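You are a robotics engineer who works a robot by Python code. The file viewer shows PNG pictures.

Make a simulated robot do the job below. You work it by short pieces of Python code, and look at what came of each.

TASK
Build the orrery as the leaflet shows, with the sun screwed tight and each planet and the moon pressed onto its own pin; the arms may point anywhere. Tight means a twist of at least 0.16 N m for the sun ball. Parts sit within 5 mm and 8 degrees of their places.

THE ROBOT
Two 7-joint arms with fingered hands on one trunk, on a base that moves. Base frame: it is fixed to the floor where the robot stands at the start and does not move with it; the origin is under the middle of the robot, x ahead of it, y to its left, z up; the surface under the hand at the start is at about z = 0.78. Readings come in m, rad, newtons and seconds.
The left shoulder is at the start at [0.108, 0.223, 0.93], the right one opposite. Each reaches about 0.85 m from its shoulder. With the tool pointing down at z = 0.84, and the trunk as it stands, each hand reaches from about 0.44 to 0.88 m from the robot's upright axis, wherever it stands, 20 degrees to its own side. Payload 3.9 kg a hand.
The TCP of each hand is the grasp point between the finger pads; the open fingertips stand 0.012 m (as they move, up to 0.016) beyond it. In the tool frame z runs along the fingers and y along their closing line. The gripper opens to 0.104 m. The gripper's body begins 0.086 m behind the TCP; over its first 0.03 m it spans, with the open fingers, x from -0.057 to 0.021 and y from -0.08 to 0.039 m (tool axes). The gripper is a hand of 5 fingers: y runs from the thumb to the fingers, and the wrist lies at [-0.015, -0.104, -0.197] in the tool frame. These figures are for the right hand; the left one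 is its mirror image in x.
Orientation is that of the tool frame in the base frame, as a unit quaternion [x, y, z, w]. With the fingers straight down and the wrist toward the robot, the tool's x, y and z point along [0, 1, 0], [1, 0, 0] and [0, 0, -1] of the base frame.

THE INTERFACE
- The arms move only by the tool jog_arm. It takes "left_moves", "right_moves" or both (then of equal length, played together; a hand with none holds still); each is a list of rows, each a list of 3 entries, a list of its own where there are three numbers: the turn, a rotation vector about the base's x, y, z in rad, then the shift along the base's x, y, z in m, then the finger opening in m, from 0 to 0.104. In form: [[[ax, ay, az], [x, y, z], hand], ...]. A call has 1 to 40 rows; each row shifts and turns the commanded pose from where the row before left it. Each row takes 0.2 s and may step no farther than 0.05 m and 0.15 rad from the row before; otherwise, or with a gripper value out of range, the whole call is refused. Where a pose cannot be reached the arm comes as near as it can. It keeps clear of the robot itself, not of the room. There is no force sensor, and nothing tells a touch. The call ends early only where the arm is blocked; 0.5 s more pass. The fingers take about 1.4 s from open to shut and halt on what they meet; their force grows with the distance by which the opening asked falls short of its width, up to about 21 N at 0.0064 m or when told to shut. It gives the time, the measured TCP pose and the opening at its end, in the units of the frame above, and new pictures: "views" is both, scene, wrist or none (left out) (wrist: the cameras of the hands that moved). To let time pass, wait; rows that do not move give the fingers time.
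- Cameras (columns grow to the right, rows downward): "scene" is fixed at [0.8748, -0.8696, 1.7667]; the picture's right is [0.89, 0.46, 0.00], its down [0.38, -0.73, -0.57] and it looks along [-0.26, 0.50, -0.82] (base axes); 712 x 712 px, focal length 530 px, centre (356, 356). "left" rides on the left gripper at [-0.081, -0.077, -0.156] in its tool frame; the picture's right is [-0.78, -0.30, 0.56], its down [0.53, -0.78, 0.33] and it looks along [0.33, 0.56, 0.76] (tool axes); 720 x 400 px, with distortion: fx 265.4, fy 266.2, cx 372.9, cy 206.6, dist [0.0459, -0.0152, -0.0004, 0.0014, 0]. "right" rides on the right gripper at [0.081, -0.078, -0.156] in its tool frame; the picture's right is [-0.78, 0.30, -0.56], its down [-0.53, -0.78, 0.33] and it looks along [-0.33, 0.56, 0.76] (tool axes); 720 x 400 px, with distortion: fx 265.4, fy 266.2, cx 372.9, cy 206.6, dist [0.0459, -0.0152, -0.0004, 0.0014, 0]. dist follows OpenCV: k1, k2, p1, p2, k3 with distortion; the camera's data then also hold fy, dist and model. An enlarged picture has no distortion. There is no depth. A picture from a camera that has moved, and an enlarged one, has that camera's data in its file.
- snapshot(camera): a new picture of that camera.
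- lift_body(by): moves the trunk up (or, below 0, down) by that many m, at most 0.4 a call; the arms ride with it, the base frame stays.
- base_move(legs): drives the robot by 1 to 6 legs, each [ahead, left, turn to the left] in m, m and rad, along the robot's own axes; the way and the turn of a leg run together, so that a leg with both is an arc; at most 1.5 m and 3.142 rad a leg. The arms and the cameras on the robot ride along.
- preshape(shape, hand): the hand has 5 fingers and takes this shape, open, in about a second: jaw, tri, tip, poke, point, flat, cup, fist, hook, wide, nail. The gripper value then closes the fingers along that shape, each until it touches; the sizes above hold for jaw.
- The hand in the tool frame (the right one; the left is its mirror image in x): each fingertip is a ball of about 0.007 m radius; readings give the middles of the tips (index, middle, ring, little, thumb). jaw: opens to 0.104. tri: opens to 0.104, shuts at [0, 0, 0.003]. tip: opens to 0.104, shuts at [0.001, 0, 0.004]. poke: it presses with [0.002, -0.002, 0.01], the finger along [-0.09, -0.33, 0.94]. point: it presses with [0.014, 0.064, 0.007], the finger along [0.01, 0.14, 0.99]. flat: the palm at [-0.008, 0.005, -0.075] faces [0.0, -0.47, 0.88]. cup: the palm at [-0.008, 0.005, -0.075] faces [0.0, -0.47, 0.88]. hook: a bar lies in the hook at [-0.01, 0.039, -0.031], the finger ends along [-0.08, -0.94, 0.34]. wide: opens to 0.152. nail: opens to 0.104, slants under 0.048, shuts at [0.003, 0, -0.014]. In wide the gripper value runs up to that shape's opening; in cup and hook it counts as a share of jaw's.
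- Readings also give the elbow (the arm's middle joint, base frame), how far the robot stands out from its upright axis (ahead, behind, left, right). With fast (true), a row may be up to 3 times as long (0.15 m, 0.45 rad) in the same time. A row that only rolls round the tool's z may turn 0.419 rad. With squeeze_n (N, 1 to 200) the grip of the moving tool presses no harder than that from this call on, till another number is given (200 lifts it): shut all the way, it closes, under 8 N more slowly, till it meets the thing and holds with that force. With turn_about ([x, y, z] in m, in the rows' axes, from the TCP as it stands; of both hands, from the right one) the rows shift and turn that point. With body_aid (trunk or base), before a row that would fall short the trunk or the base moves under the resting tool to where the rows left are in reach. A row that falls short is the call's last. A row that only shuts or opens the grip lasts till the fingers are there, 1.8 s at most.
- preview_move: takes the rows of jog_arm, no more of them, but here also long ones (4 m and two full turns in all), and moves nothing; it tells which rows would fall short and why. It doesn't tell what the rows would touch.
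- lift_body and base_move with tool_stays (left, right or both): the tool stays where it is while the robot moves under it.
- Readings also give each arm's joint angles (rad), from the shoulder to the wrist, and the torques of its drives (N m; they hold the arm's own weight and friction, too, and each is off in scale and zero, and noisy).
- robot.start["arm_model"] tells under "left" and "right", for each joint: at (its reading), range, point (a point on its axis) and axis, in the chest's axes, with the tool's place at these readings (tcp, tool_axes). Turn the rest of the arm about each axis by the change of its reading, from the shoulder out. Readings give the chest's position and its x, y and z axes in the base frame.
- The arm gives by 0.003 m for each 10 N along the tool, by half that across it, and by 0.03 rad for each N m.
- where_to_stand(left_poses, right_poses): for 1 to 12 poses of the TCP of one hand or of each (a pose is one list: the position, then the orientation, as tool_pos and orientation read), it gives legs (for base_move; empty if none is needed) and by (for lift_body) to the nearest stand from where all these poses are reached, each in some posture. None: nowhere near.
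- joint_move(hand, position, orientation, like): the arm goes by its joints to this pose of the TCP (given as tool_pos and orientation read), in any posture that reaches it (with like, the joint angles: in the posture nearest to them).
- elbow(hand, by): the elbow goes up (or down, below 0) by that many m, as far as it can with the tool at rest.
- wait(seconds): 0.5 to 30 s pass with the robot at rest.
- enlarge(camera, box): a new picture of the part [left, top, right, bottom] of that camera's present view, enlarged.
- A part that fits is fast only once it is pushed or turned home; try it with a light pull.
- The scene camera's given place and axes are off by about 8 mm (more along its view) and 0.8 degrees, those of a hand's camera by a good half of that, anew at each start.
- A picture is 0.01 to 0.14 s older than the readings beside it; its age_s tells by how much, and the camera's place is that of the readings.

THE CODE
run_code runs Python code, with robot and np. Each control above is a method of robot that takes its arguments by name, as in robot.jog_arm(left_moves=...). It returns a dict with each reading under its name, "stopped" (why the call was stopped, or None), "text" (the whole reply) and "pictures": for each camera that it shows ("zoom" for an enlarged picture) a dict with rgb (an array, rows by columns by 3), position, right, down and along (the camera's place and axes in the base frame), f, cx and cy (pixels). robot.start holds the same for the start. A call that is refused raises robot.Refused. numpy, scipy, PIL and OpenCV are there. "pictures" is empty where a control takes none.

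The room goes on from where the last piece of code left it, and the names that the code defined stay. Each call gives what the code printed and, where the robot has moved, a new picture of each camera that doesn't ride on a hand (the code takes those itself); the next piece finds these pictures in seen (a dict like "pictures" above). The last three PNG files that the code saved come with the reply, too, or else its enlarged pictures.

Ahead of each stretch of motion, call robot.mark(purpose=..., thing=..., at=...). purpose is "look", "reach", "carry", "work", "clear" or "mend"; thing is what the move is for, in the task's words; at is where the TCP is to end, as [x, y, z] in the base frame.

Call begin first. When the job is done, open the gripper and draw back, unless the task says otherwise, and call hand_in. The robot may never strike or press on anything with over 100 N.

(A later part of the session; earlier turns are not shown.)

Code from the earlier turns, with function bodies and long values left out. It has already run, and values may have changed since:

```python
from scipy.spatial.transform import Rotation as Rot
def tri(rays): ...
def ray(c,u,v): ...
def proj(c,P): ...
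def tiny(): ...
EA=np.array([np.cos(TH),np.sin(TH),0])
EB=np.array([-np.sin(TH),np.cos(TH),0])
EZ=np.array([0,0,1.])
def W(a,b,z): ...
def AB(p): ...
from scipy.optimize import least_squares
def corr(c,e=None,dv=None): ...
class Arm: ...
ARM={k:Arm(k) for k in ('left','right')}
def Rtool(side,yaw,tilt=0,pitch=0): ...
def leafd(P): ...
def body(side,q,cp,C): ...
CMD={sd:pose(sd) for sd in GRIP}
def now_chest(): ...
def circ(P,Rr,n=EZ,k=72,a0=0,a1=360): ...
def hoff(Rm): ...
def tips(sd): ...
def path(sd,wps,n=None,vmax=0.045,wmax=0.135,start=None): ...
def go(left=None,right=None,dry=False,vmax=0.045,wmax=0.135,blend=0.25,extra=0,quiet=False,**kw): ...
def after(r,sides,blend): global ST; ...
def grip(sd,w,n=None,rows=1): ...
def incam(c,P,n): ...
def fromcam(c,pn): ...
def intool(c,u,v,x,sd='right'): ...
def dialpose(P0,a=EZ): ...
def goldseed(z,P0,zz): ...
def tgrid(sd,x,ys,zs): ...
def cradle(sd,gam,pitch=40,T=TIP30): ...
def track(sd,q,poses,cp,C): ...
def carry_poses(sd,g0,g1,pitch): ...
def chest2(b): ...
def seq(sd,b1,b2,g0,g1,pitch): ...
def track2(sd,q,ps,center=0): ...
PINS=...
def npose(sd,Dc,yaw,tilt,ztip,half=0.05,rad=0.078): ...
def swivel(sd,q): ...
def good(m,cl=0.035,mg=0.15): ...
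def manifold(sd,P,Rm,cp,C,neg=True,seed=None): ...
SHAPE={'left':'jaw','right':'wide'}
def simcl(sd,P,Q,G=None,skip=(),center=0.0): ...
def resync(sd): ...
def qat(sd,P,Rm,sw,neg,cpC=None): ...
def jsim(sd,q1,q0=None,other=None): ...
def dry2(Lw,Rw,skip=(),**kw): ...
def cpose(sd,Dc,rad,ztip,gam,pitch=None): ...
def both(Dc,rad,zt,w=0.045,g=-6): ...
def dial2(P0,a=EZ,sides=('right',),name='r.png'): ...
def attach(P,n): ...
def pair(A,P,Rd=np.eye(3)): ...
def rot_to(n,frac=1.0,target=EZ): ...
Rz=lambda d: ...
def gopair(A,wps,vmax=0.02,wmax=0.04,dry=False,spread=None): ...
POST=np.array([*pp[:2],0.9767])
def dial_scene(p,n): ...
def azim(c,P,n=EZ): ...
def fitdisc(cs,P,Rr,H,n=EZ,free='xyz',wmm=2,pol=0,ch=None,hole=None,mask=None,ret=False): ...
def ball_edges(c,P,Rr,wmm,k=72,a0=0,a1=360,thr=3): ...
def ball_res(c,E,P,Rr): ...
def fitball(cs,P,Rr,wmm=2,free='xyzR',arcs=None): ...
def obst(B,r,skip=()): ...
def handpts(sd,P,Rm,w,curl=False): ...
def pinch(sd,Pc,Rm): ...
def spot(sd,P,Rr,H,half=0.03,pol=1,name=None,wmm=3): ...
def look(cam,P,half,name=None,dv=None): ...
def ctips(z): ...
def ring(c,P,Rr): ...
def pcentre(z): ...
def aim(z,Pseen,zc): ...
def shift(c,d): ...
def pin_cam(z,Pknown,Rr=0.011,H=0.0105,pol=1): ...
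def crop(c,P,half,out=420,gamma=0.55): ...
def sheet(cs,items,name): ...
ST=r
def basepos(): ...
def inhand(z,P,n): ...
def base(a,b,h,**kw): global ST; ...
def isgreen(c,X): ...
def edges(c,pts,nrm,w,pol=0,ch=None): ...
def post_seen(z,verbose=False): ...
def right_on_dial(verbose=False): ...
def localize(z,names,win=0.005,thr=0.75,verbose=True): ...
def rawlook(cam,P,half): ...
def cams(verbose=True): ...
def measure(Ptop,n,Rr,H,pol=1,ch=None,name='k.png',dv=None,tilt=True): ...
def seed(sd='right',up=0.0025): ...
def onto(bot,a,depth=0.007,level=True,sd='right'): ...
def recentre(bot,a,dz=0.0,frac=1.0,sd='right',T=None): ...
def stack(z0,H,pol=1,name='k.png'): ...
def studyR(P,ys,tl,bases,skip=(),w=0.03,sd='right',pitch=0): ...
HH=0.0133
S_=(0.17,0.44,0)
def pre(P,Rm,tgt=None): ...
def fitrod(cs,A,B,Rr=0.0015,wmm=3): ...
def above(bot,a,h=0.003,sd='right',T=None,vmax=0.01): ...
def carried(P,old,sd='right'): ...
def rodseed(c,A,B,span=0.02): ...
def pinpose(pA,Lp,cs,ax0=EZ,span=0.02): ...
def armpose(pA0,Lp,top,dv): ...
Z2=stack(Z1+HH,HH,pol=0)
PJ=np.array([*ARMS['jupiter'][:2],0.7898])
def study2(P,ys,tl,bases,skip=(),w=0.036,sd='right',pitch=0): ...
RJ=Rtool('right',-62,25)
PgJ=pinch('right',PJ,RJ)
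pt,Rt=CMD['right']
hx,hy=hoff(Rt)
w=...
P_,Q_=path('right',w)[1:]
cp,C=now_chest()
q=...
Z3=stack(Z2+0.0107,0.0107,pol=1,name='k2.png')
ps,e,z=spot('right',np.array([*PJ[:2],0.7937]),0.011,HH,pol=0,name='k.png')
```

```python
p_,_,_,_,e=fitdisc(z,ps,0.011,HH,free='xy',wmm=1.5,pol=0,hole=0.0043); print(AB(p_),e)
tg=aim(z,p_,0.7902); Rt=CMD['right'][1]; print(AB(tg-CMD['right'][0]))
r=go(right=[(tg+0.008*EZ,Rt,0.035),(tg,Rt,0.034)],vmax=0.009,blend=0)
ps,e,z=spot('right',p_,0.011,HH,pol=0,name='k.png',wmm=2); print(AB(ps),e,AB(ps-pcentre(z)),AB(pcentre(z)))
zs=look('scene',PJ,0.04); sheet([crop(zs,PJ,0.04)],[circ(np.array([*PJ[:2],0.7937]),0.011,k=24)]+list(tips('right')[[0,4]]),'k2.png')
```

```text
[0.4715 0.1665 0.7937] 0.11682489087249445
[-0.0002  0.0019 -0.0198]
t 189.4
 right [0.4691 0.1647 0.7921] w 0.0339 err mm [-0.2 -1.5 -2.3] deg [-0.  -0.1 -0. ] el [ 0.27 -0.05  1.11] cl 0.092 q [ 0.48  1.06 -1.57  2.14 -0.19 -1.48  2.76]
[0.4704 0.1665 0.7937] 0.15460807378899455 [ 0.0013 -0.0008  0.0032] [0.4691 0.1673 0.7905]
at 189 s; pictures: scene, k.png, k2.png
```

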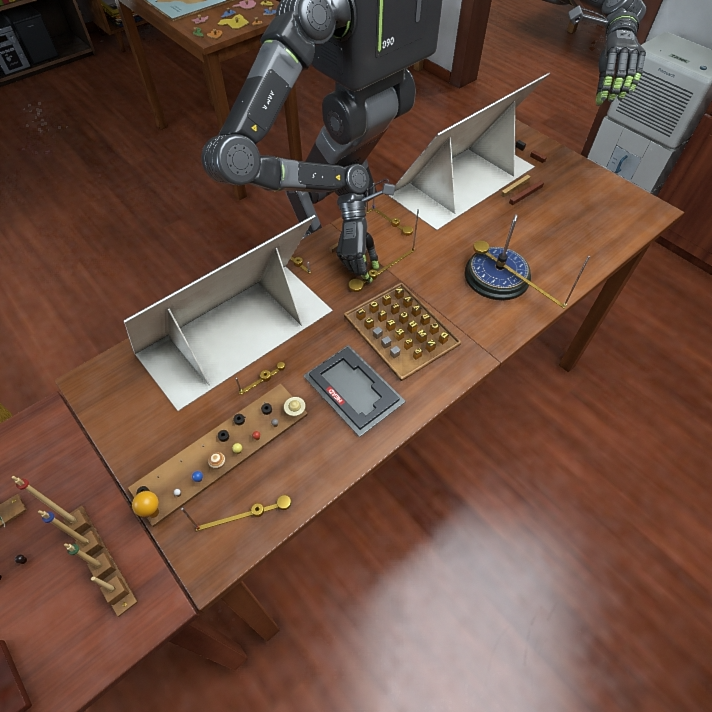

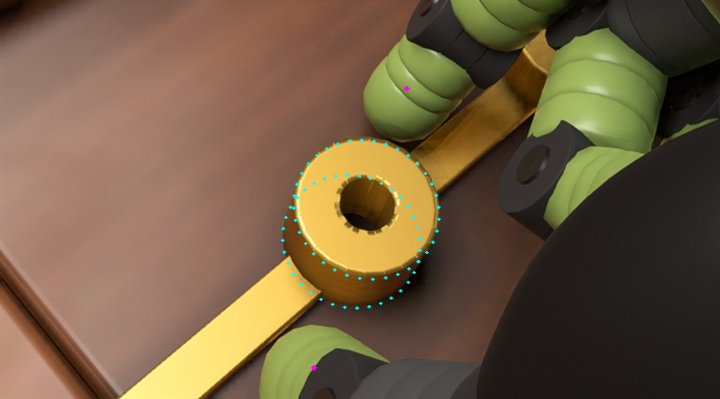

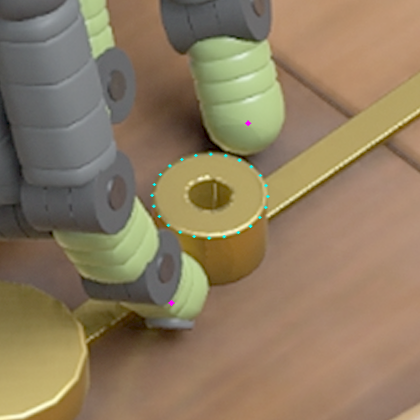

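```python
pt,Rt=CMD['right']; d=ps-pcentre(z); d[2]=0
r=go(right=[(pt+0.8*d,Rt,0.029)],vmax=0.01,blend=0)
grip('right',0.0,16)
print(np.array(ST['right_fingertips'])[[0,4]].round(4), tips('right')[[0,4],2])
ps2,e,z=spot('right',ps,0.011,HH,pol=0,name='k.png',wmm=2); print(AB(ps2),e,AB(ps2-pcentre(z)),AB(pcentre(z)))
pj=np.array([*PINS['jup'][0][:2],0.785])
cs=[look('scene',pj+0.065*EZ,0.09),look('left',pj+0.065*EZ,0.09)]
q,ax,e=pinpose(pj,0.125,cs); print(AB(q),AB(ax),e,np.linalg.norm((q-ps2)[:2]))
```

```text
t 190.1
 right [0.4697 0.1652 0.792 ] w 0.0296 err mm [-0.6 -0.5 -2.4] deg [ 0.1 -0.  -0. ] el [ 0.27 -0.05  1.11] cl 0.091 q [ 0.5   1.06 -1.6   2.14 -0.18 -1.48  2.77]
t 191.4
 right [0.4696 0.1652 0.7922] w 0.0211 err mm [-0.7 -0.5 -2.2] deg [ 0.1 -0.  -0. ] el [ 0.27 -0.05  1.11] cl 0.091 q [ 0.5   1.05 -1.6   2.14 -0.18 -1.48  2.77]
[[ 0.0014  0.0141  0.0038]
 [ 0.0005 -0.0148  0.0019]] [0.7893 0.7907]
[0.4702 0.1663 0.7937] 0.08346649850114132 [-0.0003  0.0002  0.0033] [0.4706 0.1662 0.7904]
[0.4946 0.263  0.785 ] [0.1673 0.3714 0.9133] 0.27354564856771424 0.09964541682293601
at 191 s; pictures: scene, k.png
```

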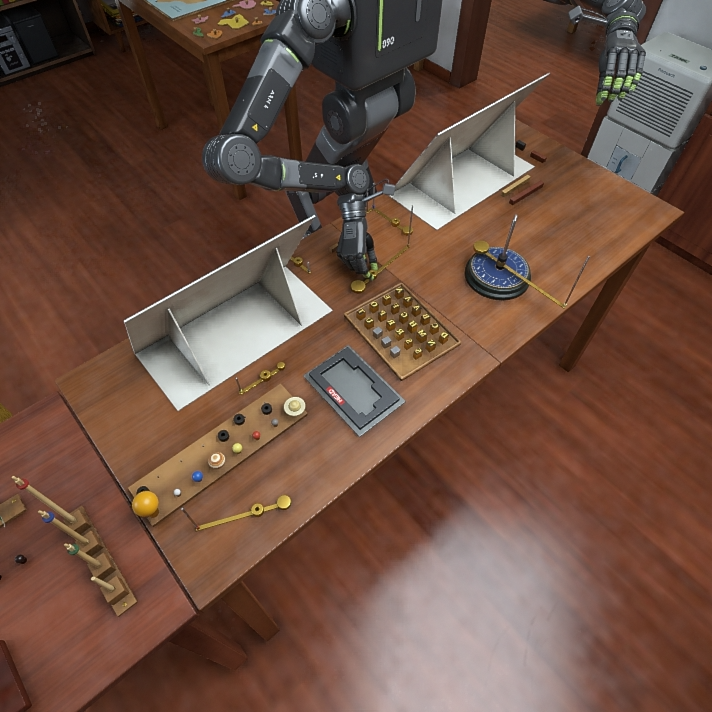

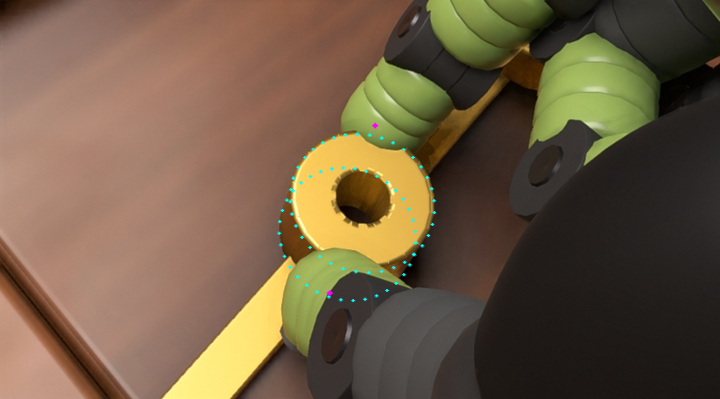

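```python
robot.mark(purpose='carry',thing='Jupiter arm',at=[float(x) for x in POST+0.02*EZ])
old=CMD['right']; pt,Rt=old
hub0=np.array([*ps2[:2],0.7937]); offJ=Rt.T@(hub0-z['tool'][0]); print(offJ)
r=go(right=[(pt+0.015*EZ,Rt),(pt+W(0.01,0,0.06),Rt)],vmax=0.015,blend=0)
top=carried(hub0,old)
pj=top+0.142*(np.cos(np.radians(96))*EA+np.sin(np.radians(96))*EB)-0.009*EZ
cs=[look('scene',pj+0.065*EZ,0.1),look('left',pj+0.065*EZ,0.1)]
q,ax,e=pinpose(pj,0.125,cs); print(AB(q),AB(ax),e,np.linalg.norm((q-top)[:2]))
sheet([crop(c,pj+0.05*EZ,0.1) for c in cs],[q+np.linspace(0,0.125,8)[:,None]*ax],'k2.png')
ps3,e,z=spot('right',top,0.011,HH,pol=0,name='k.png',wmm=2)
```

```text
[ 0.0023 -0.0003  0.0002]
t 192.8
 right [0.4806 0.1639 0.855 ] w 0.0208 err mm [ 0.3 -1.8  0.6] deg [ 0.2  0.1 -0.1] el [ 0.26 -0.06  1.14] cl 0.094 q [ 0.56  1.13 -1.52  2.31 -0.07 -1.56  2.67]
[0.5764 0.3234 0.8447] [ 0.0272 -0.0937  0.9952] 0.3937249910568381 0.18411461056710512
at 193 s; pictures: scene, k2.png, k.png
```

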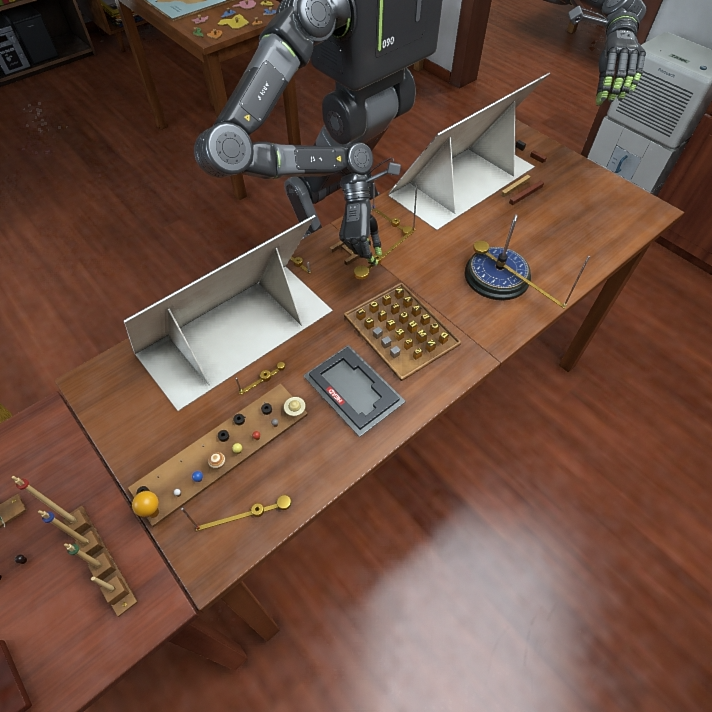

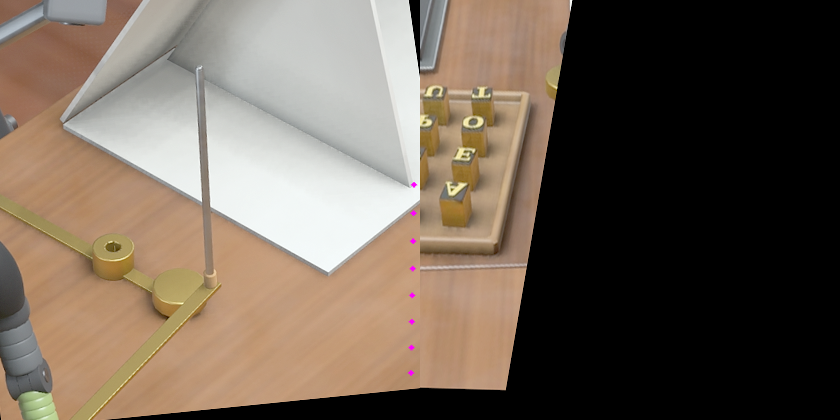

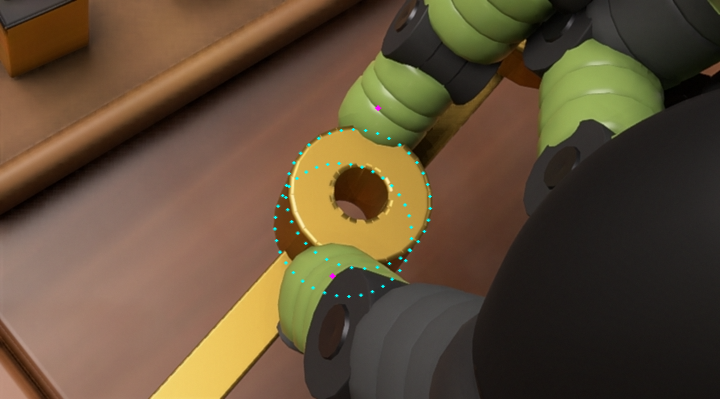

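```python
cl=corr(dict(robot.snapshot(camera='left')['pictures']['left'],cam='left')); print(AB(cl['position']))
def azv(d): return np.cos(np.radians(d))*EA+np.sin(np.radians(d))*EB
HL=handpts('left',*CMD['left'],0.045)
for y in (-60,-50,-40,-30,-20,-10,0):
    pz=POST+0.142*azv(y+158); L_=np.array([pz+h*EZ for h in np.linspace(0.0,0.17,8)])
    print(y,proj(cl,L_[[0,5]]).round(0).tolist(),'to left hand %.3f'%(np.linalg.norm(L_[:,None]-HL[0][None],axis=2)-HL[1]).min(),'leaf %.3f'%leafd(L_).min())
for k in ('jup','juphub','jupcw'): PINS.pop(k,None)
pt,Rt=CMD['right']
for y in (-45,-30,-15):
    Rs_=Rtool('right',y,25); tg=POST+(HH+0.028)*EZ-Rs_@offJ
    w=[(pt+W(0.03,0.0,0.09),Rt),(W(0.61,0.27,1.03),Rtool('right',(y-62)/2,25)),(tg,Rs_)]
    dry2(None,w); dry2(None,w+[(tg-0.155*EZ,Rs_)],skip=('post','stand'))
tiny()
```

```text
[0.4941 0.7363 1.2211]
-60 [[520.0, 287.0], [460.0, 206.0]] to left hand 0.080 leaf 0.237
-50 [[545.0, 283.0], [483.0, 196.0]] to left hand 0.092 leaf 0.213
-40 [[572.0, 276.0], [510.0, 184.0]] to left hand 0.111 leaf 0.190
-30 [[600.0, 266.0], [539.0, 167.0]] to left hand 0.133 leaf 0.169
-20 [[626.0, 251.0], [567.0, 149.0]] to left hand 0.157 leaf 0.151
-10 [[648.0, 235.0], [592.0, 129.0]] to left hand 0.182 leaf 0.136
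0 [[664.0, 217.0], [612.0, 110.0]] to left hand 0.206 leaf 0.125
right 11 ok True armcl 0.053 hand 0.030 post@10 margin 0.05 end q [ 1.14  0.42 -1.31  1.88  0.44 -1.76  2.17] sw -15
hand to hand 0.138
right 16 ok True armcl 0.053 hand 0.040 Scw@15 margin 0.05 end q [ 0.93  0.39 -1.48  1.64  0.2  -1.46  2.29] sw -5
hand to hand 0.137
right 11 ok True armcl 0.058 hand 0.030 post@10 margin 0.04 end q [ 1.14  0.53 -1.31  1.93  0.5  -1.52  1.95] sw -14
hand to hand 0.158
right 16 ok True armcl 0.033 hand 0.039 Scw@15 margin 0.04 end q [ 0.91  0.49 -1.45  1.69  0.22 -1.23  2.06] sw -6
hand to hand 0.157
right 11 ok True armcl 0.062 hand 0.030 post@10 margin 0.04 end q [ 1.15  0.62 -1.3   1.92  0.61 -1.28  1.7 ] sw -13
hand to hand 0.180
right 16 ok True armcl 0.024 hand 0.038 Scw@15 margin 0.04 end q [ 0.9   0.56 -1.42  1.68  0.31 -0.99  1.79] sw -8
hand to hand 0.178
at 193 s; pictures: t.png
```

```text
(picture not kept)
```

```python
def trace(w,sd='right',skip=(),wd=0.02,**kw):
    P_,Q_=path(sd,w,**kw)[1:]; cp,C=now_chest(); q=np.array(ST[sd+'_joint angles'])
    for p_,R_ in zip(P_[1:],Q_[1:].as_matrix()):
        q,ok=ARM[sd].ik(C.T@(p_-cp),C.T@R_,q,center=0.0); B_,r_,el=body(sd,q,cp,C); d=leafd(B_)-r_; o=obst(*handpts(sd,p_,R_,wd,SHAPE[sd]=='tip'),skip)
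        print(AB(p_).round(3),ok,q.round(2),AB(el).round(2),'%.3f@%d'%(d.min(),d.argmin()),'%.3f %s'%o)
Rs_=Rtool('right',-38,25); tg=POST+(HH+0.028)*EZ-Rs_@offJ
w=[(pt+W(0.06,0.015,0.06),Rt),(W(0.625,0.27,1.0),Rtool('right',-52,25)),(tg+W(-0.012,-0.04,0.006),Rtool('right',-42,25)),(tg,Rs_)]
trace(w+[(tg-0.155*EZ,Rs_)],skip=('stand',))
```

```text
[0.5   0.168 0.874] True [ 0.62  1.13 -1.47  2.32  0.02 -1.57  2.62] [ 0.27 -0.06  1.14] 0.097@26 0.088 leaf
[0.531 0.177 0.905] True [ 0.71  1.1  -1.41  2.32  0.14 -1.62  2.54] [ 0.29 -0.05  1.14] 0.090@13 0.100 leaf
[0.56  0.192 0.935] True [ 0.81  1.05 -1.35  2.31  0.25 -1.64  2.44] [ 0.31 -0.04  1.15] 0.084@12 0.118 leaf
[0.587 0.218 0.964] True [ 0.9   0.97 -1.31  2.28  0.34 -1.69  2.35] [ 0.34 -0.03  1.15] 0.080@11 0.133 leaf
[0.61  0.249 0.988] True [ 0.98  0.87 -1.28  2.23  0.4  -1.73  2.28] [ 0.37 -0.01  1.14] 0.070@8 0.134 leaf
[0.633 0.282 1.005] True [ 1.04  0.77 -1.27  2.16  0.44 -1.74  2.22] [0.39 0.02 1.15] 0.057@8 0.110 post
[0.651 0.322 1.018] True [ 1.09  0.67 -1.27  2.08  0.47 -1.73  2.15] [0.42 0.04 1.15] 0.052@8 0.074 post
[0.666 0.365 1.023] True [ 1.13  0.56 -1.29  1.99  0.47 -1.7   2.1 ] [0.44 0.07 1.15] 0.059@8 0.045 post
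[0.676 0.399 1.015] True [ 1.13  0.47 -1.31  1.91  0.46 -1.65  2.07] [0.45 0.1  1.14] 0.069@8 0.030 post
[0.676 0.399 0.99 ] True [ 1.1   0.47 -1.34  1.88  0.41 -1.6   2.09] [0.45 0.1  1.13] 0.061@8 0.009 post
[0.676 0.399 0.944] True [ 1.03  0.47 -1.39  1.83  0.33 -1.52  2.12] [0.44 0.1  1.11] 0.049@8 0.006 post
[0.676 0.399 0.895] True [ 0.96  0.45 -1.44  1.74  0.25 -1.43  2.16] [0.43 0.1  1.09] 0.043@8 0.006 post
[0.676 0.399 0.862] True [ 0.92  0.44 -1.47  1.67  0.2  -1.36  2.18] [0.42 0.11 1.08] 0.043@8 0.006 post
at 193 s; pictures: none, as the robot has not moved
```

```python
r=go(right=w,vmax=0.04)
top=CMD['right'][0]+CMD['right'][1]@offJ
dv=cams()
pA,p,a,bot=armpose(top+0.142*azv(-38+158)-0.009*EZ,0.125,top,dv)
cs=[look('scene',pA+0.065*EZ,0.1),look('left',pA+0.065*EZ,0.1,dv=dv[1])]
sheet([crop(c,pA+0.05*EZ,0.1) for c in cs],[pA+np.linspace(0,0.125,8)[:,None]*a],'k2.png')
```

```text
t 196.0
 right [0.6755 0.3969 1.0149] w 0.0189 err mm [-0.7 -2.4 -2.3] deg [-0.2 -0.2  0.1] el [0.46 0.09 1.15] cl 0.070 q [ 1.14  0.48 -1.32  1.92  0.46 -1.66  2.08]
  right: 4 marks res 0.01 mm dv [-0.5 -0.4  0.5 -0.6  0.3 -1. ]
  left: 8 marks res 0.01 mm dv [-0.7  0.  -0.2  1.  -0.1  0.1]
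  pin [0.6142 0.5251 1.0084] [-0.1098  0.0878  0.9901] 0.247
top [0.6771 0.4029 1.016 ] axis [-0.1098  0.0878  0.9901] bottom-post mm [ 1.19  0.55 26.11] res 0.064 23
  pin radius 0.1373
at 196 s; pictures: scene, k.png, k2.png
```

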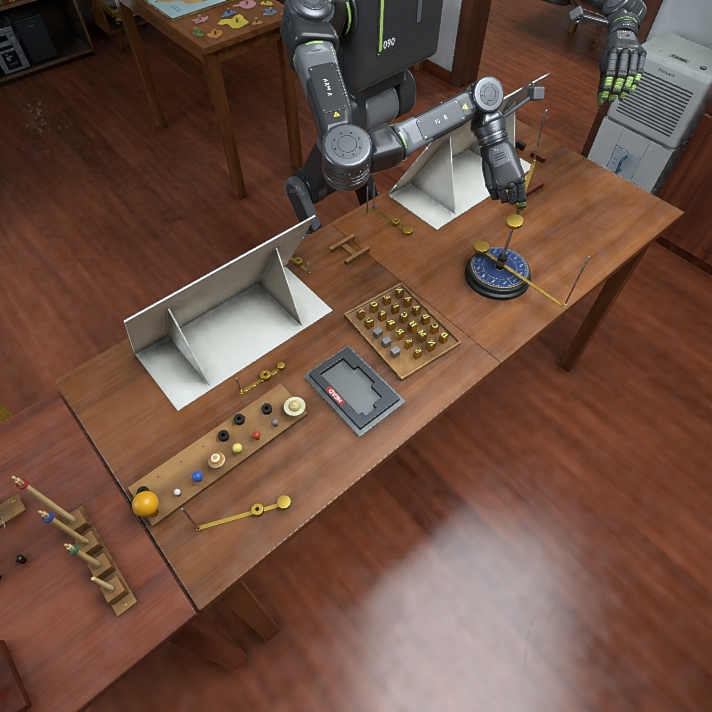

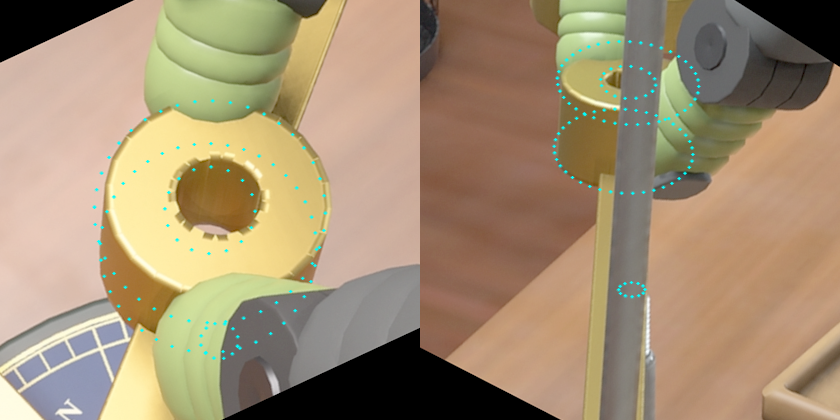

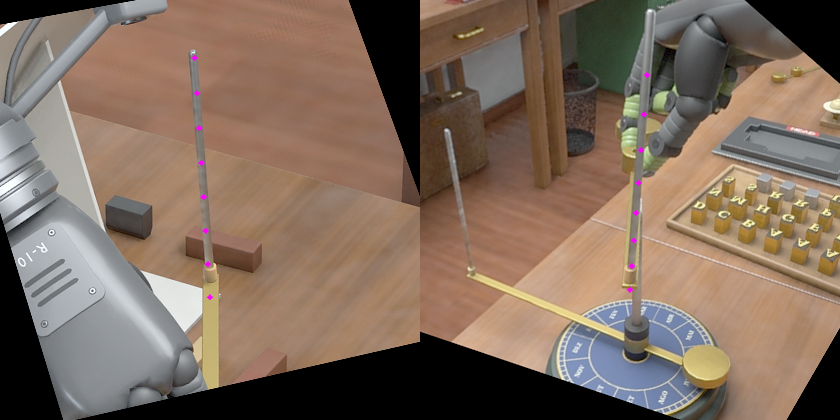

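```python
cc=[crop(c,pA+0.05*EZ,0.1) for c in cs]
Tt,e1=tri([ray(cc[0],192.5,51),ray(cc[1],231,11)]); Tb,e2=tri([ray(cc[0],210,267),ray(cc[1],209.5,268)])
ax=(Tt-Tb)/np.linalg.norm(Tt-Tb); print(AB(Tt),AB(Tb),e1,e2,AB(ax),np.linalg.norm(Tt-Tb))
sheet([crop(cs[0],Tt,0.012,300),crop(cs[1],Tt,0.012,300),crop(cs[0],Tb,0.012,300),crop(cs[1],Tb,0.012,300)],[Tt,Tb],'k2.png')
print(AB(Tb-top))
```

```text
[0.6112 0.5133 1.1494] [0.6133 0.527  1.0243] [np.float64(0.0003310750694751916), np.float64(0.00033107506947518045)] [np.float64(0.00015663032225652764), np.float64(0.00015663032225650644)] [-0.0168 -0.1088  0.9939] 0.12586987041027684
[-0.0639  0.1264  0.0069]
at 196 s; pictures: k2.png
```

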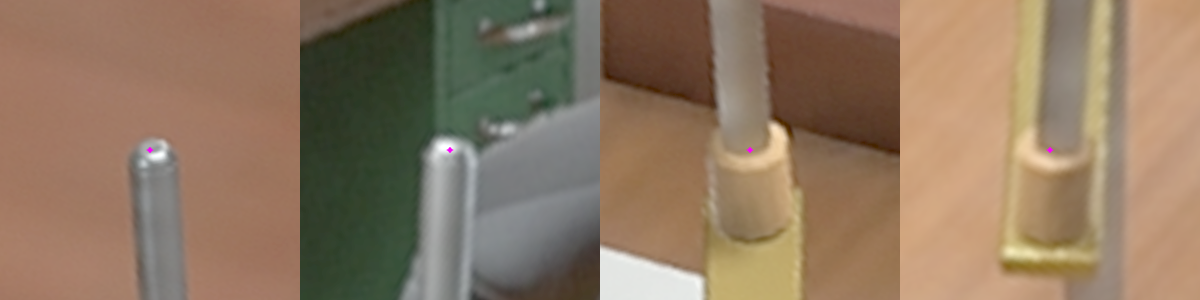

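```python
p,a,bot=measure(top,ax,0.011,HH,pol=0,dv=dv,tilt=False,name='k0.png')
old=CMD['right']; pt,Rt=old
Rc=Rot.from_rotvec(EZ*np.radians(18)).as_matrix()@rot_to(ax)
go(right=[(POST+0.008*EZ+Rc@(pt-bot),Rc@Rt)],vmax=0.01,wmax=0.07,blend=0)
def ends(Tt,Tb,dv,half=0.015,name='k2.png'):
    cs=[look('scene',(Tt+Tb)/2,0.1),look('left',(Tt+Tb)/2,0.1,dv=dv[1])]
    cc=[crop(cs[0],Tt,half,300),crop(cs[1],Tt,half,300),crop(cs[0],Tb,half,300),crop(cs[1],Tb,half,300)]
    sheet(cc,[Tt,Tb],name); return cs,cc
dv=cams()
Tt,Tb=carried(Tt,old),carried(Tb,old)
cs,cc=ends(Tt,Tb,dv)
q,ax2,e=fitrod(cs,Tb,Tt,wmm=3); print(AB(q-Tb),AB(ax2),e)
p,a,bot=measure(carried(p,old),EZ,0.011,HH,pol=0,dv=dv,tilt=False)
```

```text
top [0.6774 0.4012 1.0147] axis [-0.0168 -0.1088  0.9939] bottom-post mm [ 0.28  1.45 24.76] res 0.076 24
t 197.7
 right [0.6759 0.398  0.9997] w 0.0189 err mm [-0.9 -0.6 -0.6] deg [ 0.1  0.1 -0. ] el [0.45 0.07 1.16] cl 0.069 q [ 1.18  0.56 -1.39  1.92  0.51 -1.43  1.8 ]
  right: 5 marks res 0.02 mm dv [-0.  -0.1  1.2 -0.7 -0.4 -0.2]
  left: 8 marks res 0.02 mm dv [-0.7  0.1 -0.1  1.  -0.1  0.1]
[ 0.0039 -0.0141  0.    ] [0.0138 0.0134 0.9998] 0.08648229545881836
top [0.6764 0.4004 0.9998] axis [0. 0. 1.] bottom-post mm [-0.96 -0.78  9.77] res 0.119 34
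at 198 s; pictures: scene, k0.png, k2.png, k.png
```

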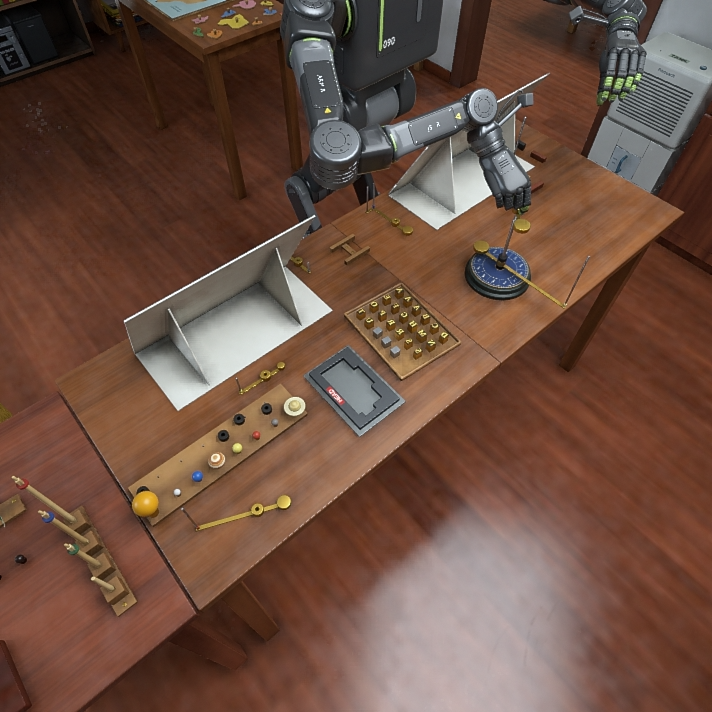

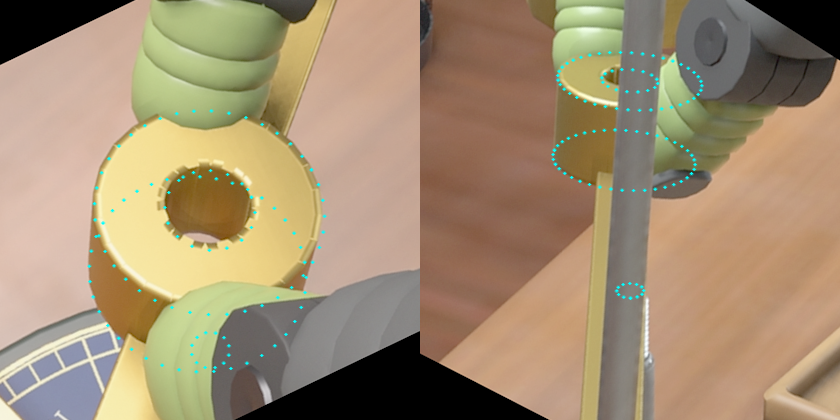

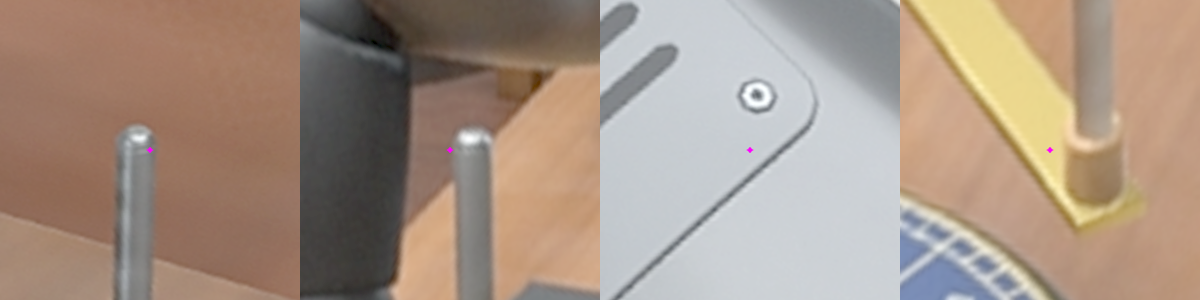

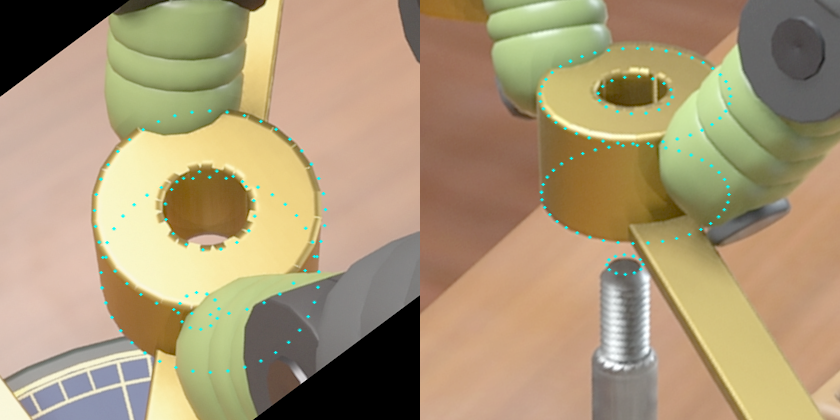

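```python
def armfit(p,obs,Rp,Ht,Hc,az0):
    """obs: list of (kind,cam,u,v), kind 't' pin top, 'c' collar top"""
    def pts(x):
        Rm=Rot.from_rotvec([x[0],x[1],0]).as_matrix(); u=azv(x[2]); return p+Rm@(Rp*u+Ht*EZ),p+Rm@(Rp*u+Hc*EZ),Rm@EZ
    def f(x):
        t,c,_=pts(x); out=[]
        for k,cam,u,v in obs:
            o,d=ray(cam,u,v); out+=list(np.cross((t if k=='t' else c)-o,d)*1000)
        return np.array(out)
    s=least_squares(f,[0,0,az0]); t,c,ax=pts(s.x); print('  axis',AB(ax),'az %.1f'%s.x[2],'res',np.abs(s.fun).max().round(2)); return t,c,ax
Tt,Tb,ax=armfit(p,[('t',cc[0],135,135),('t',cc[1],173,138),('c',cc[3],195,135)],0.1415,0.1228,-0.0031,136)
p,a,bot=measure(p,ax,0.011,HH,pol=0,dv=dv,tilt=False)
zl=look('left',p,0.02,dv=dv[1]); zr=look('right',p,0.02,dv=dv[0])
c1,c2=crop(zr,p,0.008),crop(zl,p,0.008)
sheet([c1,c2],[circ(p,0.0043,ax,24)],'k2.png')
```

```text
axis [0.0132 0.0211 0.9997] az 136.3 res 0.6
top [0.6761 0.4008 1.0001] axis [0.0132 0.0211 0.9997] bottom-post mm [-1.44 -0.67 10.14] res 0.147 42
at 198 s; pictures: k.png, k2.png
```

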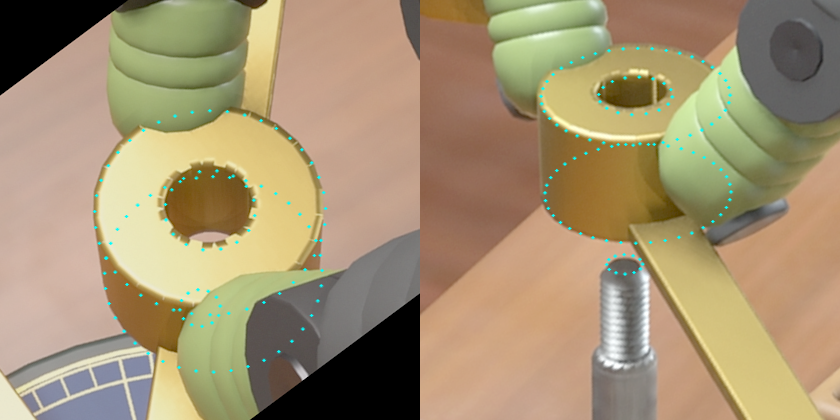

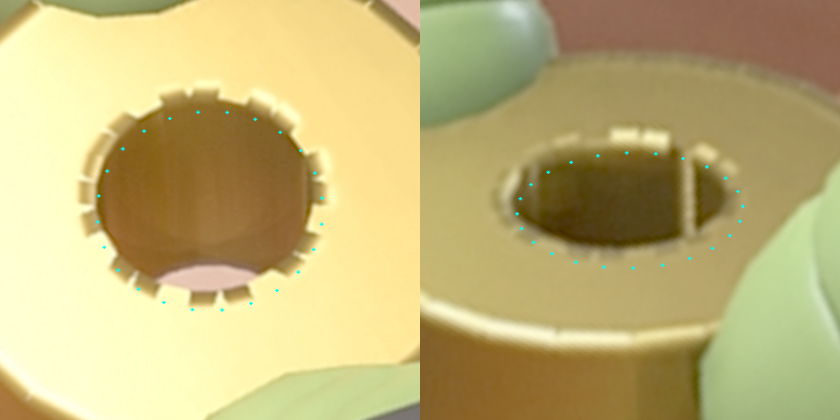

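```python
ph,e=tri([ray(c1,204,196),ray(c2,199,196)]); print(AB(ph),np.array(e)*1000)
Tt,Tb,ax=armfit(ph,[('t',cc[0],135,135),('t',cc[1],173,138),('c',cc[3],195,135)],0.1415,0.1222,-0.0037,136)
bot=ph-0.0138*ax; print(AB(bot-POST)*1000)
old=CMD['right']; h=bot[2]-POST[2]
go(right=[recentre(bot,ax,dz=-(h-0.003))],vmax=0.005,blend=0)
def holes(ph,dv,name='k.png'):
    zl=look('left',ph,0.02,dv=dv[1]); zr=look('right',ph,0.02,dv=dv[0])
    c1,c2=crop(zr,ph,0.014),crop(zl,ph,0.014)
    sheet([c1,c2],[circ(ph,0.0043,EZ,24),circ(ph,0.011,EZ,36),circ(POST,0.00215,k=12)],name); return c1,c2
dv=cams(); ph=carried(ph,old); Tt,Tb=carried(Tt,old),carried(Tb,old)
c1,c2=holes(ph,dv); cs,cc=ends(Tt,Tb,dv)
```

```text
[0.6765 0.4008 1.0006] [0.0325 0.0325]
  axis [0.0127 0.022  0.9997] az 136.4 res 0.56
[-1.0028 -0.7168 10.0912]
t 198.5
 right [0.6765 0.3973 0.992 ] w 0.0189 err mm [-1.1 -1.8 -1.1] deg [ 0.2 -0.2  0.1] el [0.44 0.07 1.15] cl 0.062 q [ 1.15  0.57 -1.39  1.92  0.47 -1.39  1.82]
  right: 6 marks res 0.01 mm dv [-0.1 -0.2  1.  -1.  -0.3 -0.2]
  left: 8 marks res 0.02 mm dv [-0.7  0.1 -0.2  1.  -0.1  0. ]
at 198 s; pictures: scene, k.png, k2.png
```

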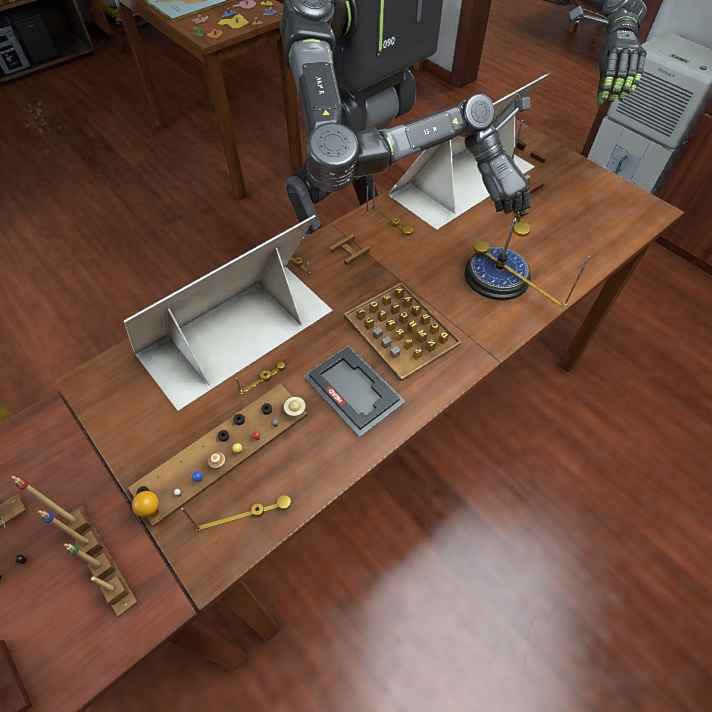

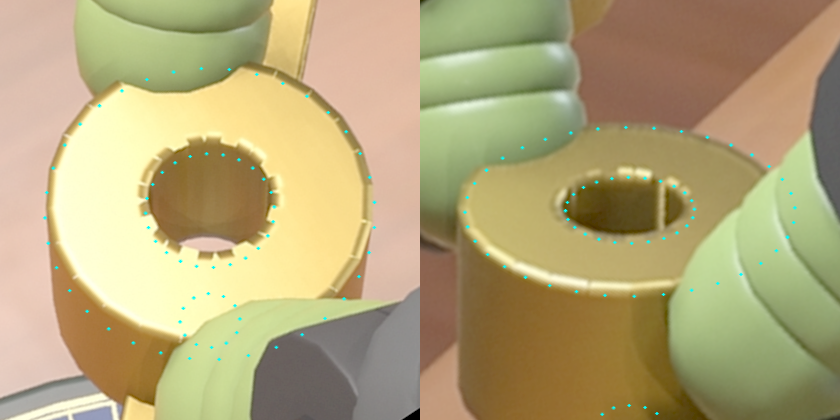

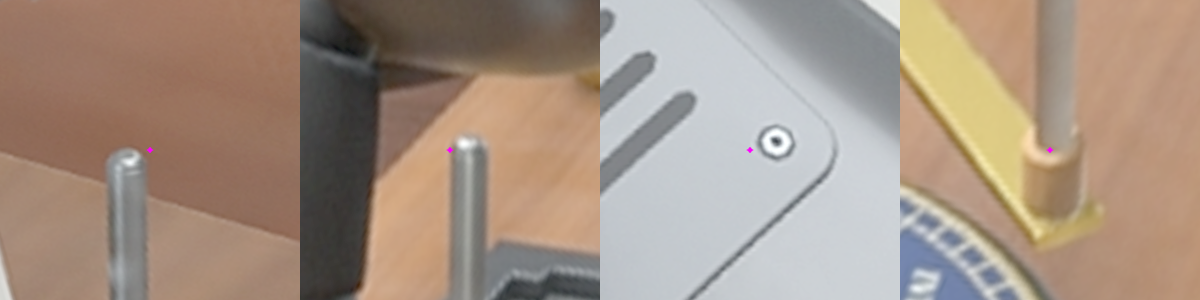

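```python
ph,e=tri([ray(c1,209,196),ray(c2,203,206)]); print(AB(ph),np.array(e)*1000)
Tt,Tb,ax=armfit(ph,[('t',cc[0],127,160),('t',cc[1],169,146),('c',cc[3],154,144)],0.1415,0.1222,-0.0037,136)
bot=ph-0.0138*ax; print(AB(bot-POST)*1000)
if np.linalg.norm((bot-POST)[:2])<0.0016:
    old=CMD['right']; h=bot[2]-POST[2]
    go(right=[recentre(bot,ax,dz=-0.002,frac=0.7),recentre(bot,ax,dz=-(h+0.009),frac=0.7)],vmax=0.005,blend=0)
    dv=cams(); ph=carried(ph,old); Tt,Tb=carried(Tt,old),carried(Tb,old)
    c1,c2=holes(ph,dv); cs,cc=ends(Tt,Tb,dv)
```

```text
[0.6782 0.4006 0.9932] [0.0799 0.0799]
  axis [-0.0096 -0.0083  0.9999] az 136.9 res 0.21
[ 1.0529 -0.5134  2.7188]
t 199.6
 right [0.6772 0.3991 0.9817] w 0.0189 err mm [ 0.5 -0.5  0.3] deg [-0.  -0.   0.1] el [0.44 0.07 1.15] cl 0.059 q [ 1.13  0.56 -1.4   1.9   0.46 -1.38  1.82]
  right: 6 marks res 0.01 mm dv [ 0.6  0.4 -0.4  0.5 -0.6  0.8]
  left: 8 marks res 0.02 mm dv [-0.7  0.1 -0.2  1.  -0.2  0. ]
at 200 s; pictures: scene, k.png, k2.png
```

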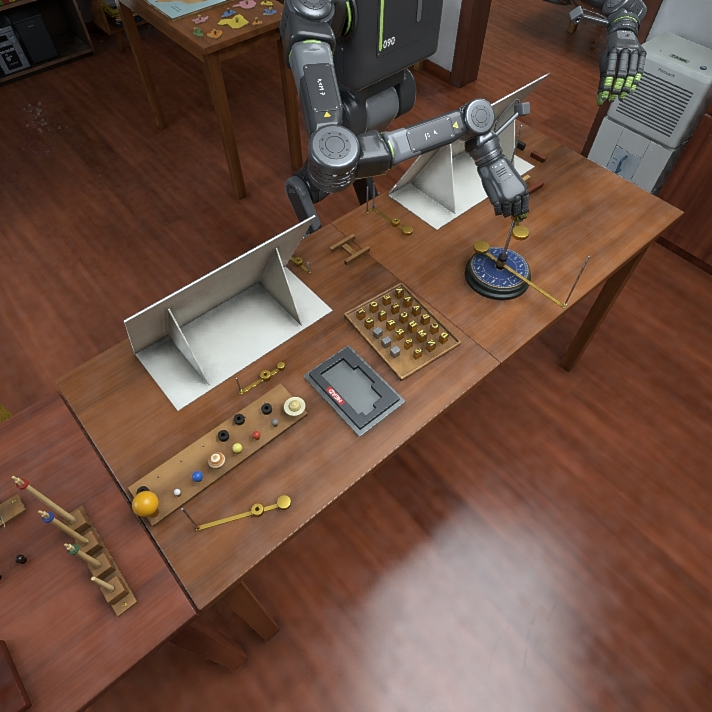

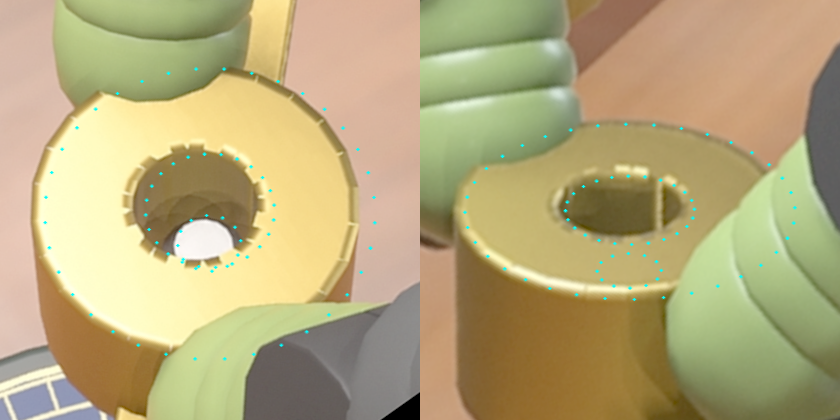

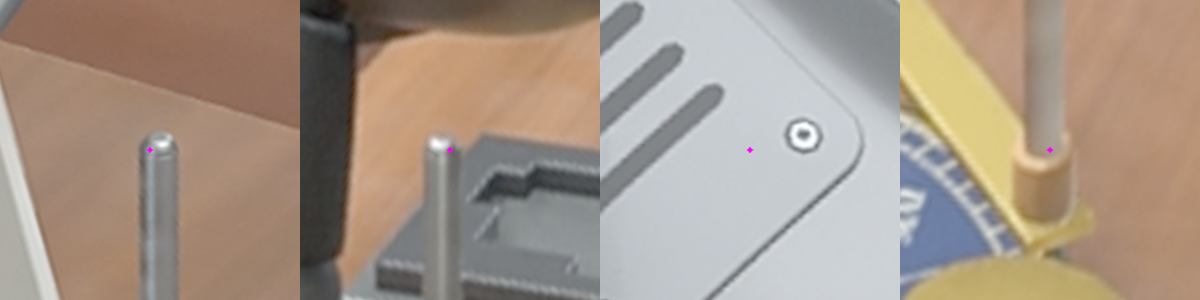

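```python
ph,e=tri([ray(c1,195,205),ray(c2,200,204)]); print(AB(ph),np.array(e)*1000)
Tt,Tb,ax=armfit(ph,[('t',cc[0],159,142),('t',cc[1],142,145),('c',cc[3],145,149)],0.1415,0.1222,-0.0037,136)
bot=ph-0.0138*ax; print(AB(bot-POST)*1000)
old=CMD['right']
go(right=[recentre(bot,ax,dz=-0.0015,frac=0.7),recentre(bot,ax,dz=-0.017,frac=0.7)],vmax=0.004,blend=0)
dv=cams(); ph=carried(ph,old); Tt,Tb=carried(Tt,old),carried(Tb,old)
c1,c2=holes(ph,dv); cs,cc=ends(Tt,Tb,dv)
```

```text
[0.6777 0.402  0.9823] [0.0952 0.0952]
  axis [-0.0014 -0.0002  1.    ] az 137.0 res 0.22
[ 0.3471  0.8    -8.1773]
t 201.2
 right [0.6769 0.398  0.9651] w 0.0180 err mm [ 0.6 -0.8  0.7] deg [-0.  -0.   0.1] el [0.44 0.07 1.14] cl 0.054 q [ 1.12  0.56 -1.43  1.89  0.43 -1.35  1.84]
  right: 5 marks res 0.01 mm dv [-0.8 -0.4 -0.3 -0.5  0.9 -1. ]
  left: 8 marks res 0.02 mm dv [-0.7  0.1 -0.1  1.  -0.2 -0. ]
at 201 s; pictures: scene, k.png, k2.png
```

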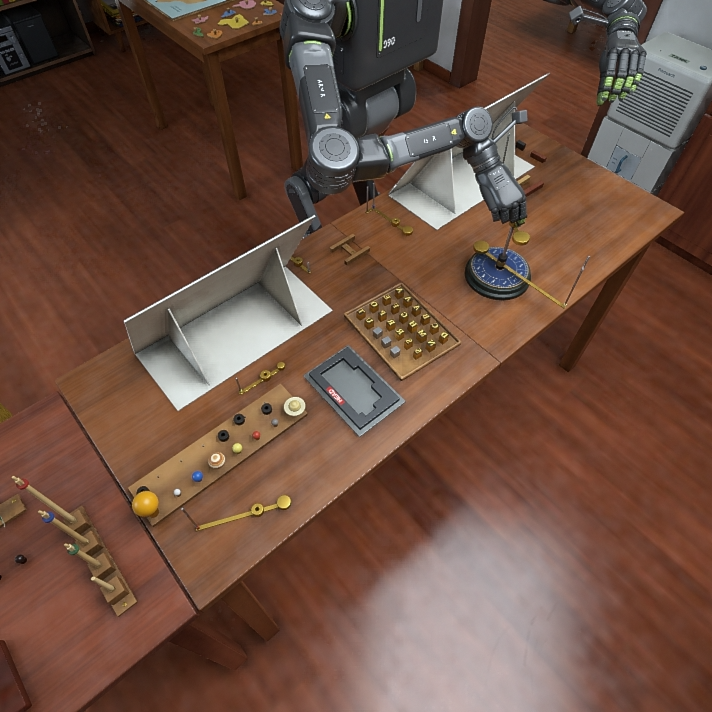

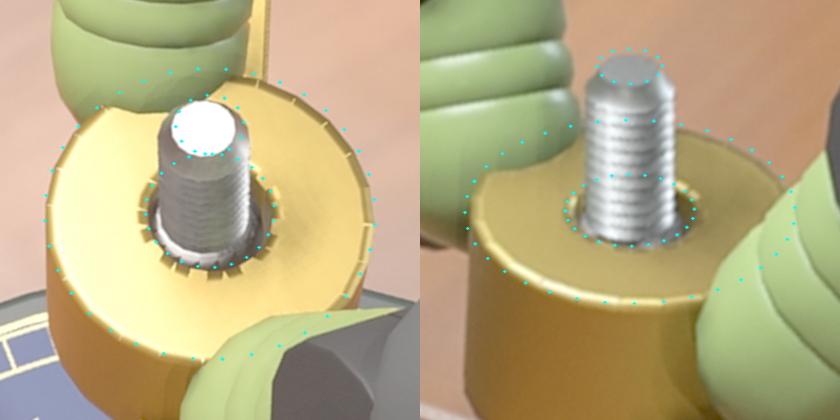

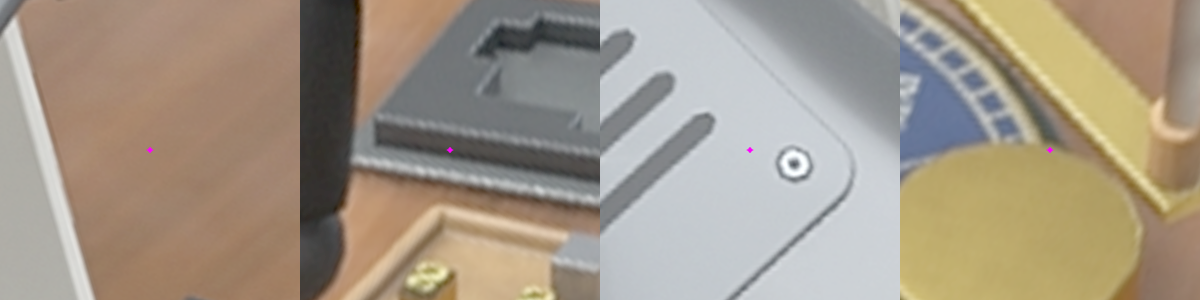

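```python
cs,cc=ends(Tt,Tb,dv,half=0.04)
```

```text
at 201 s; pictures: k2.png
```

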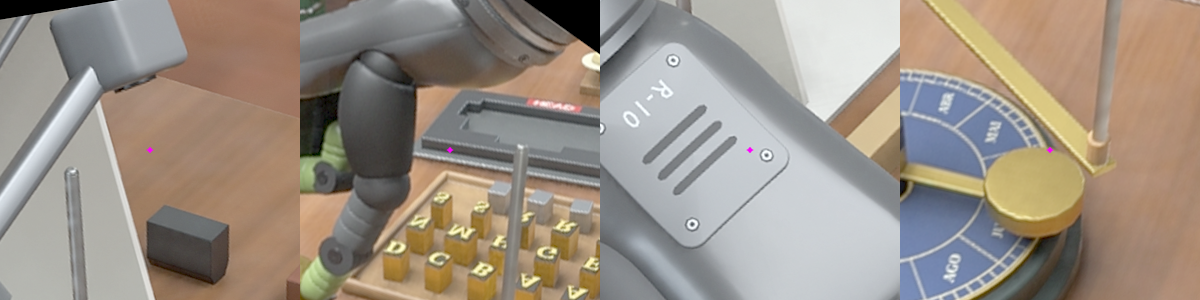

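```python
ph,e=tri([ray(c1,209,216),ray(c2,211,215)]); print(AB(ph),AB(ph-POST)*1000,np.array(e)*1000)
Tt,Tb,ax=armfit(ph,[('t',cc[0],72,172),('t',cc[1],222,147),('c',cc[3],198,140)],0.1415,0.1222,-0.0037,140)
pt,Rt=CMD['right']
drop=ph[2]-0.0138-Z3
for dy in (0,-10,-18):
    Rz=Rot.from_rotvec(EZ*np.radians(dy)).as_matrix(); print(dy)
    trace([(ph-drop*EZ+Rz@(pt-ph),Rz@Rt)],skip=('stand',),vmax=0.03)
```

```text
[0.677  0.4014 0.9651] [ -0.2851   0.2367 -11.603 ] [0.021 0.021]
  axis [-0.0497 -0.0217  0.9985] az 143.3 res 0.35
0
[0.676 0.399 0.949] True [ 1.09  0.55 -1.44  1.85  0.4  -1.31  1.84] [0.44 0.08 1.14] 0.050@8 0.006 post
[0.676 0.399 0.925] True [ 1.06  0.55 -1.46  1.82  0.36 -1.27  1.86] [0.43 0.08 1.12] 0.043@8 0.006 post
[0.676 0.399 0.9  ] True [ 1.02  0.53 -1.48  1.77  0.31 -1.23  1.88] [0.43 0.08 1.11] 0.037@8 0.006 post
[0.676 0.399 0.875] True [ 0.98  0.52 -1.5   1.72  0.26 -1.18  1.9 ] [0.42 0.09 1.1 ] 0.034@8 0.006 post
[0.676 0.399 0.864] True [ 0.97  0.51 -1.51  1.69  0.24 -1.16  1.91] [0.42 0.09 1.1 ] 0.033@8 0.006 post
-10
[0.676 0.399 0.949] True [ 1.09  0.55 -1.44  1.85  0.4  -1.34  1.86] [0.44 0.08 1.13] 0.050@8 0.006 post
[0.676 0.399 0.925] True [ 1.05  0.52 -1.46  1.81  0.34 -1.34  1.92] [0.43 0.09 1.12] 0.044@8 0.006 post
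[0.676 0.399 0.9  ] True [ 1.01  0.49 -1.48  1.76  0.28 -1.34  1.97] [0.43 0.09 1.11] 0.041@8 0.006 post
[0.676 0.399 0.875] True [ 0.97  0.46 -1.49  1.71  0.23 -1.33  2.02] [0.43 0.1  1.1 ] 0.041@8 0.006 post
[0.676 0.399 0.864] True [ 0.95  0.45 -1.5   1.68  0.21 -1.33  2.04] [0.43 0.11 1.09] 0.042@8 0.006 post
-18
[0.676 0.399 0.949] True [ 1.09  0.54 -1.44  1.85  0.39 -1.36  1.88] [0.44 0.08 1.13] 0.050@8 0.006 post
[0.676 0.399 0.925] True [ 1.04  0.5  -1.46  1.81  0.32 -1.39  1.96] [0.44 0.09 1.12] 0.046@8 0.006 post
[0.676 0.399 0.9  ] True [ 1.    0.46 -1.47  1.75  0.27 -1.42  2.04] [0.43 0.1  1.1 ] 0.046@8 0.006 post
[0.676 0.399 0.875] True [ 0.96  0.42 -1.48  1.68  0.22 -1.44  2.11] [0.43 0.12 1.09] 0.050@8 0.006 post
[0.676 0.399 0.864] True [ 0.94  0.39 -1.49  1.65  0.2  -1.45  2.14] [0.43 0.12 1.08] 0.054@8 0.006 post
at 201 s; pictures: none, as the robot has not moved
```

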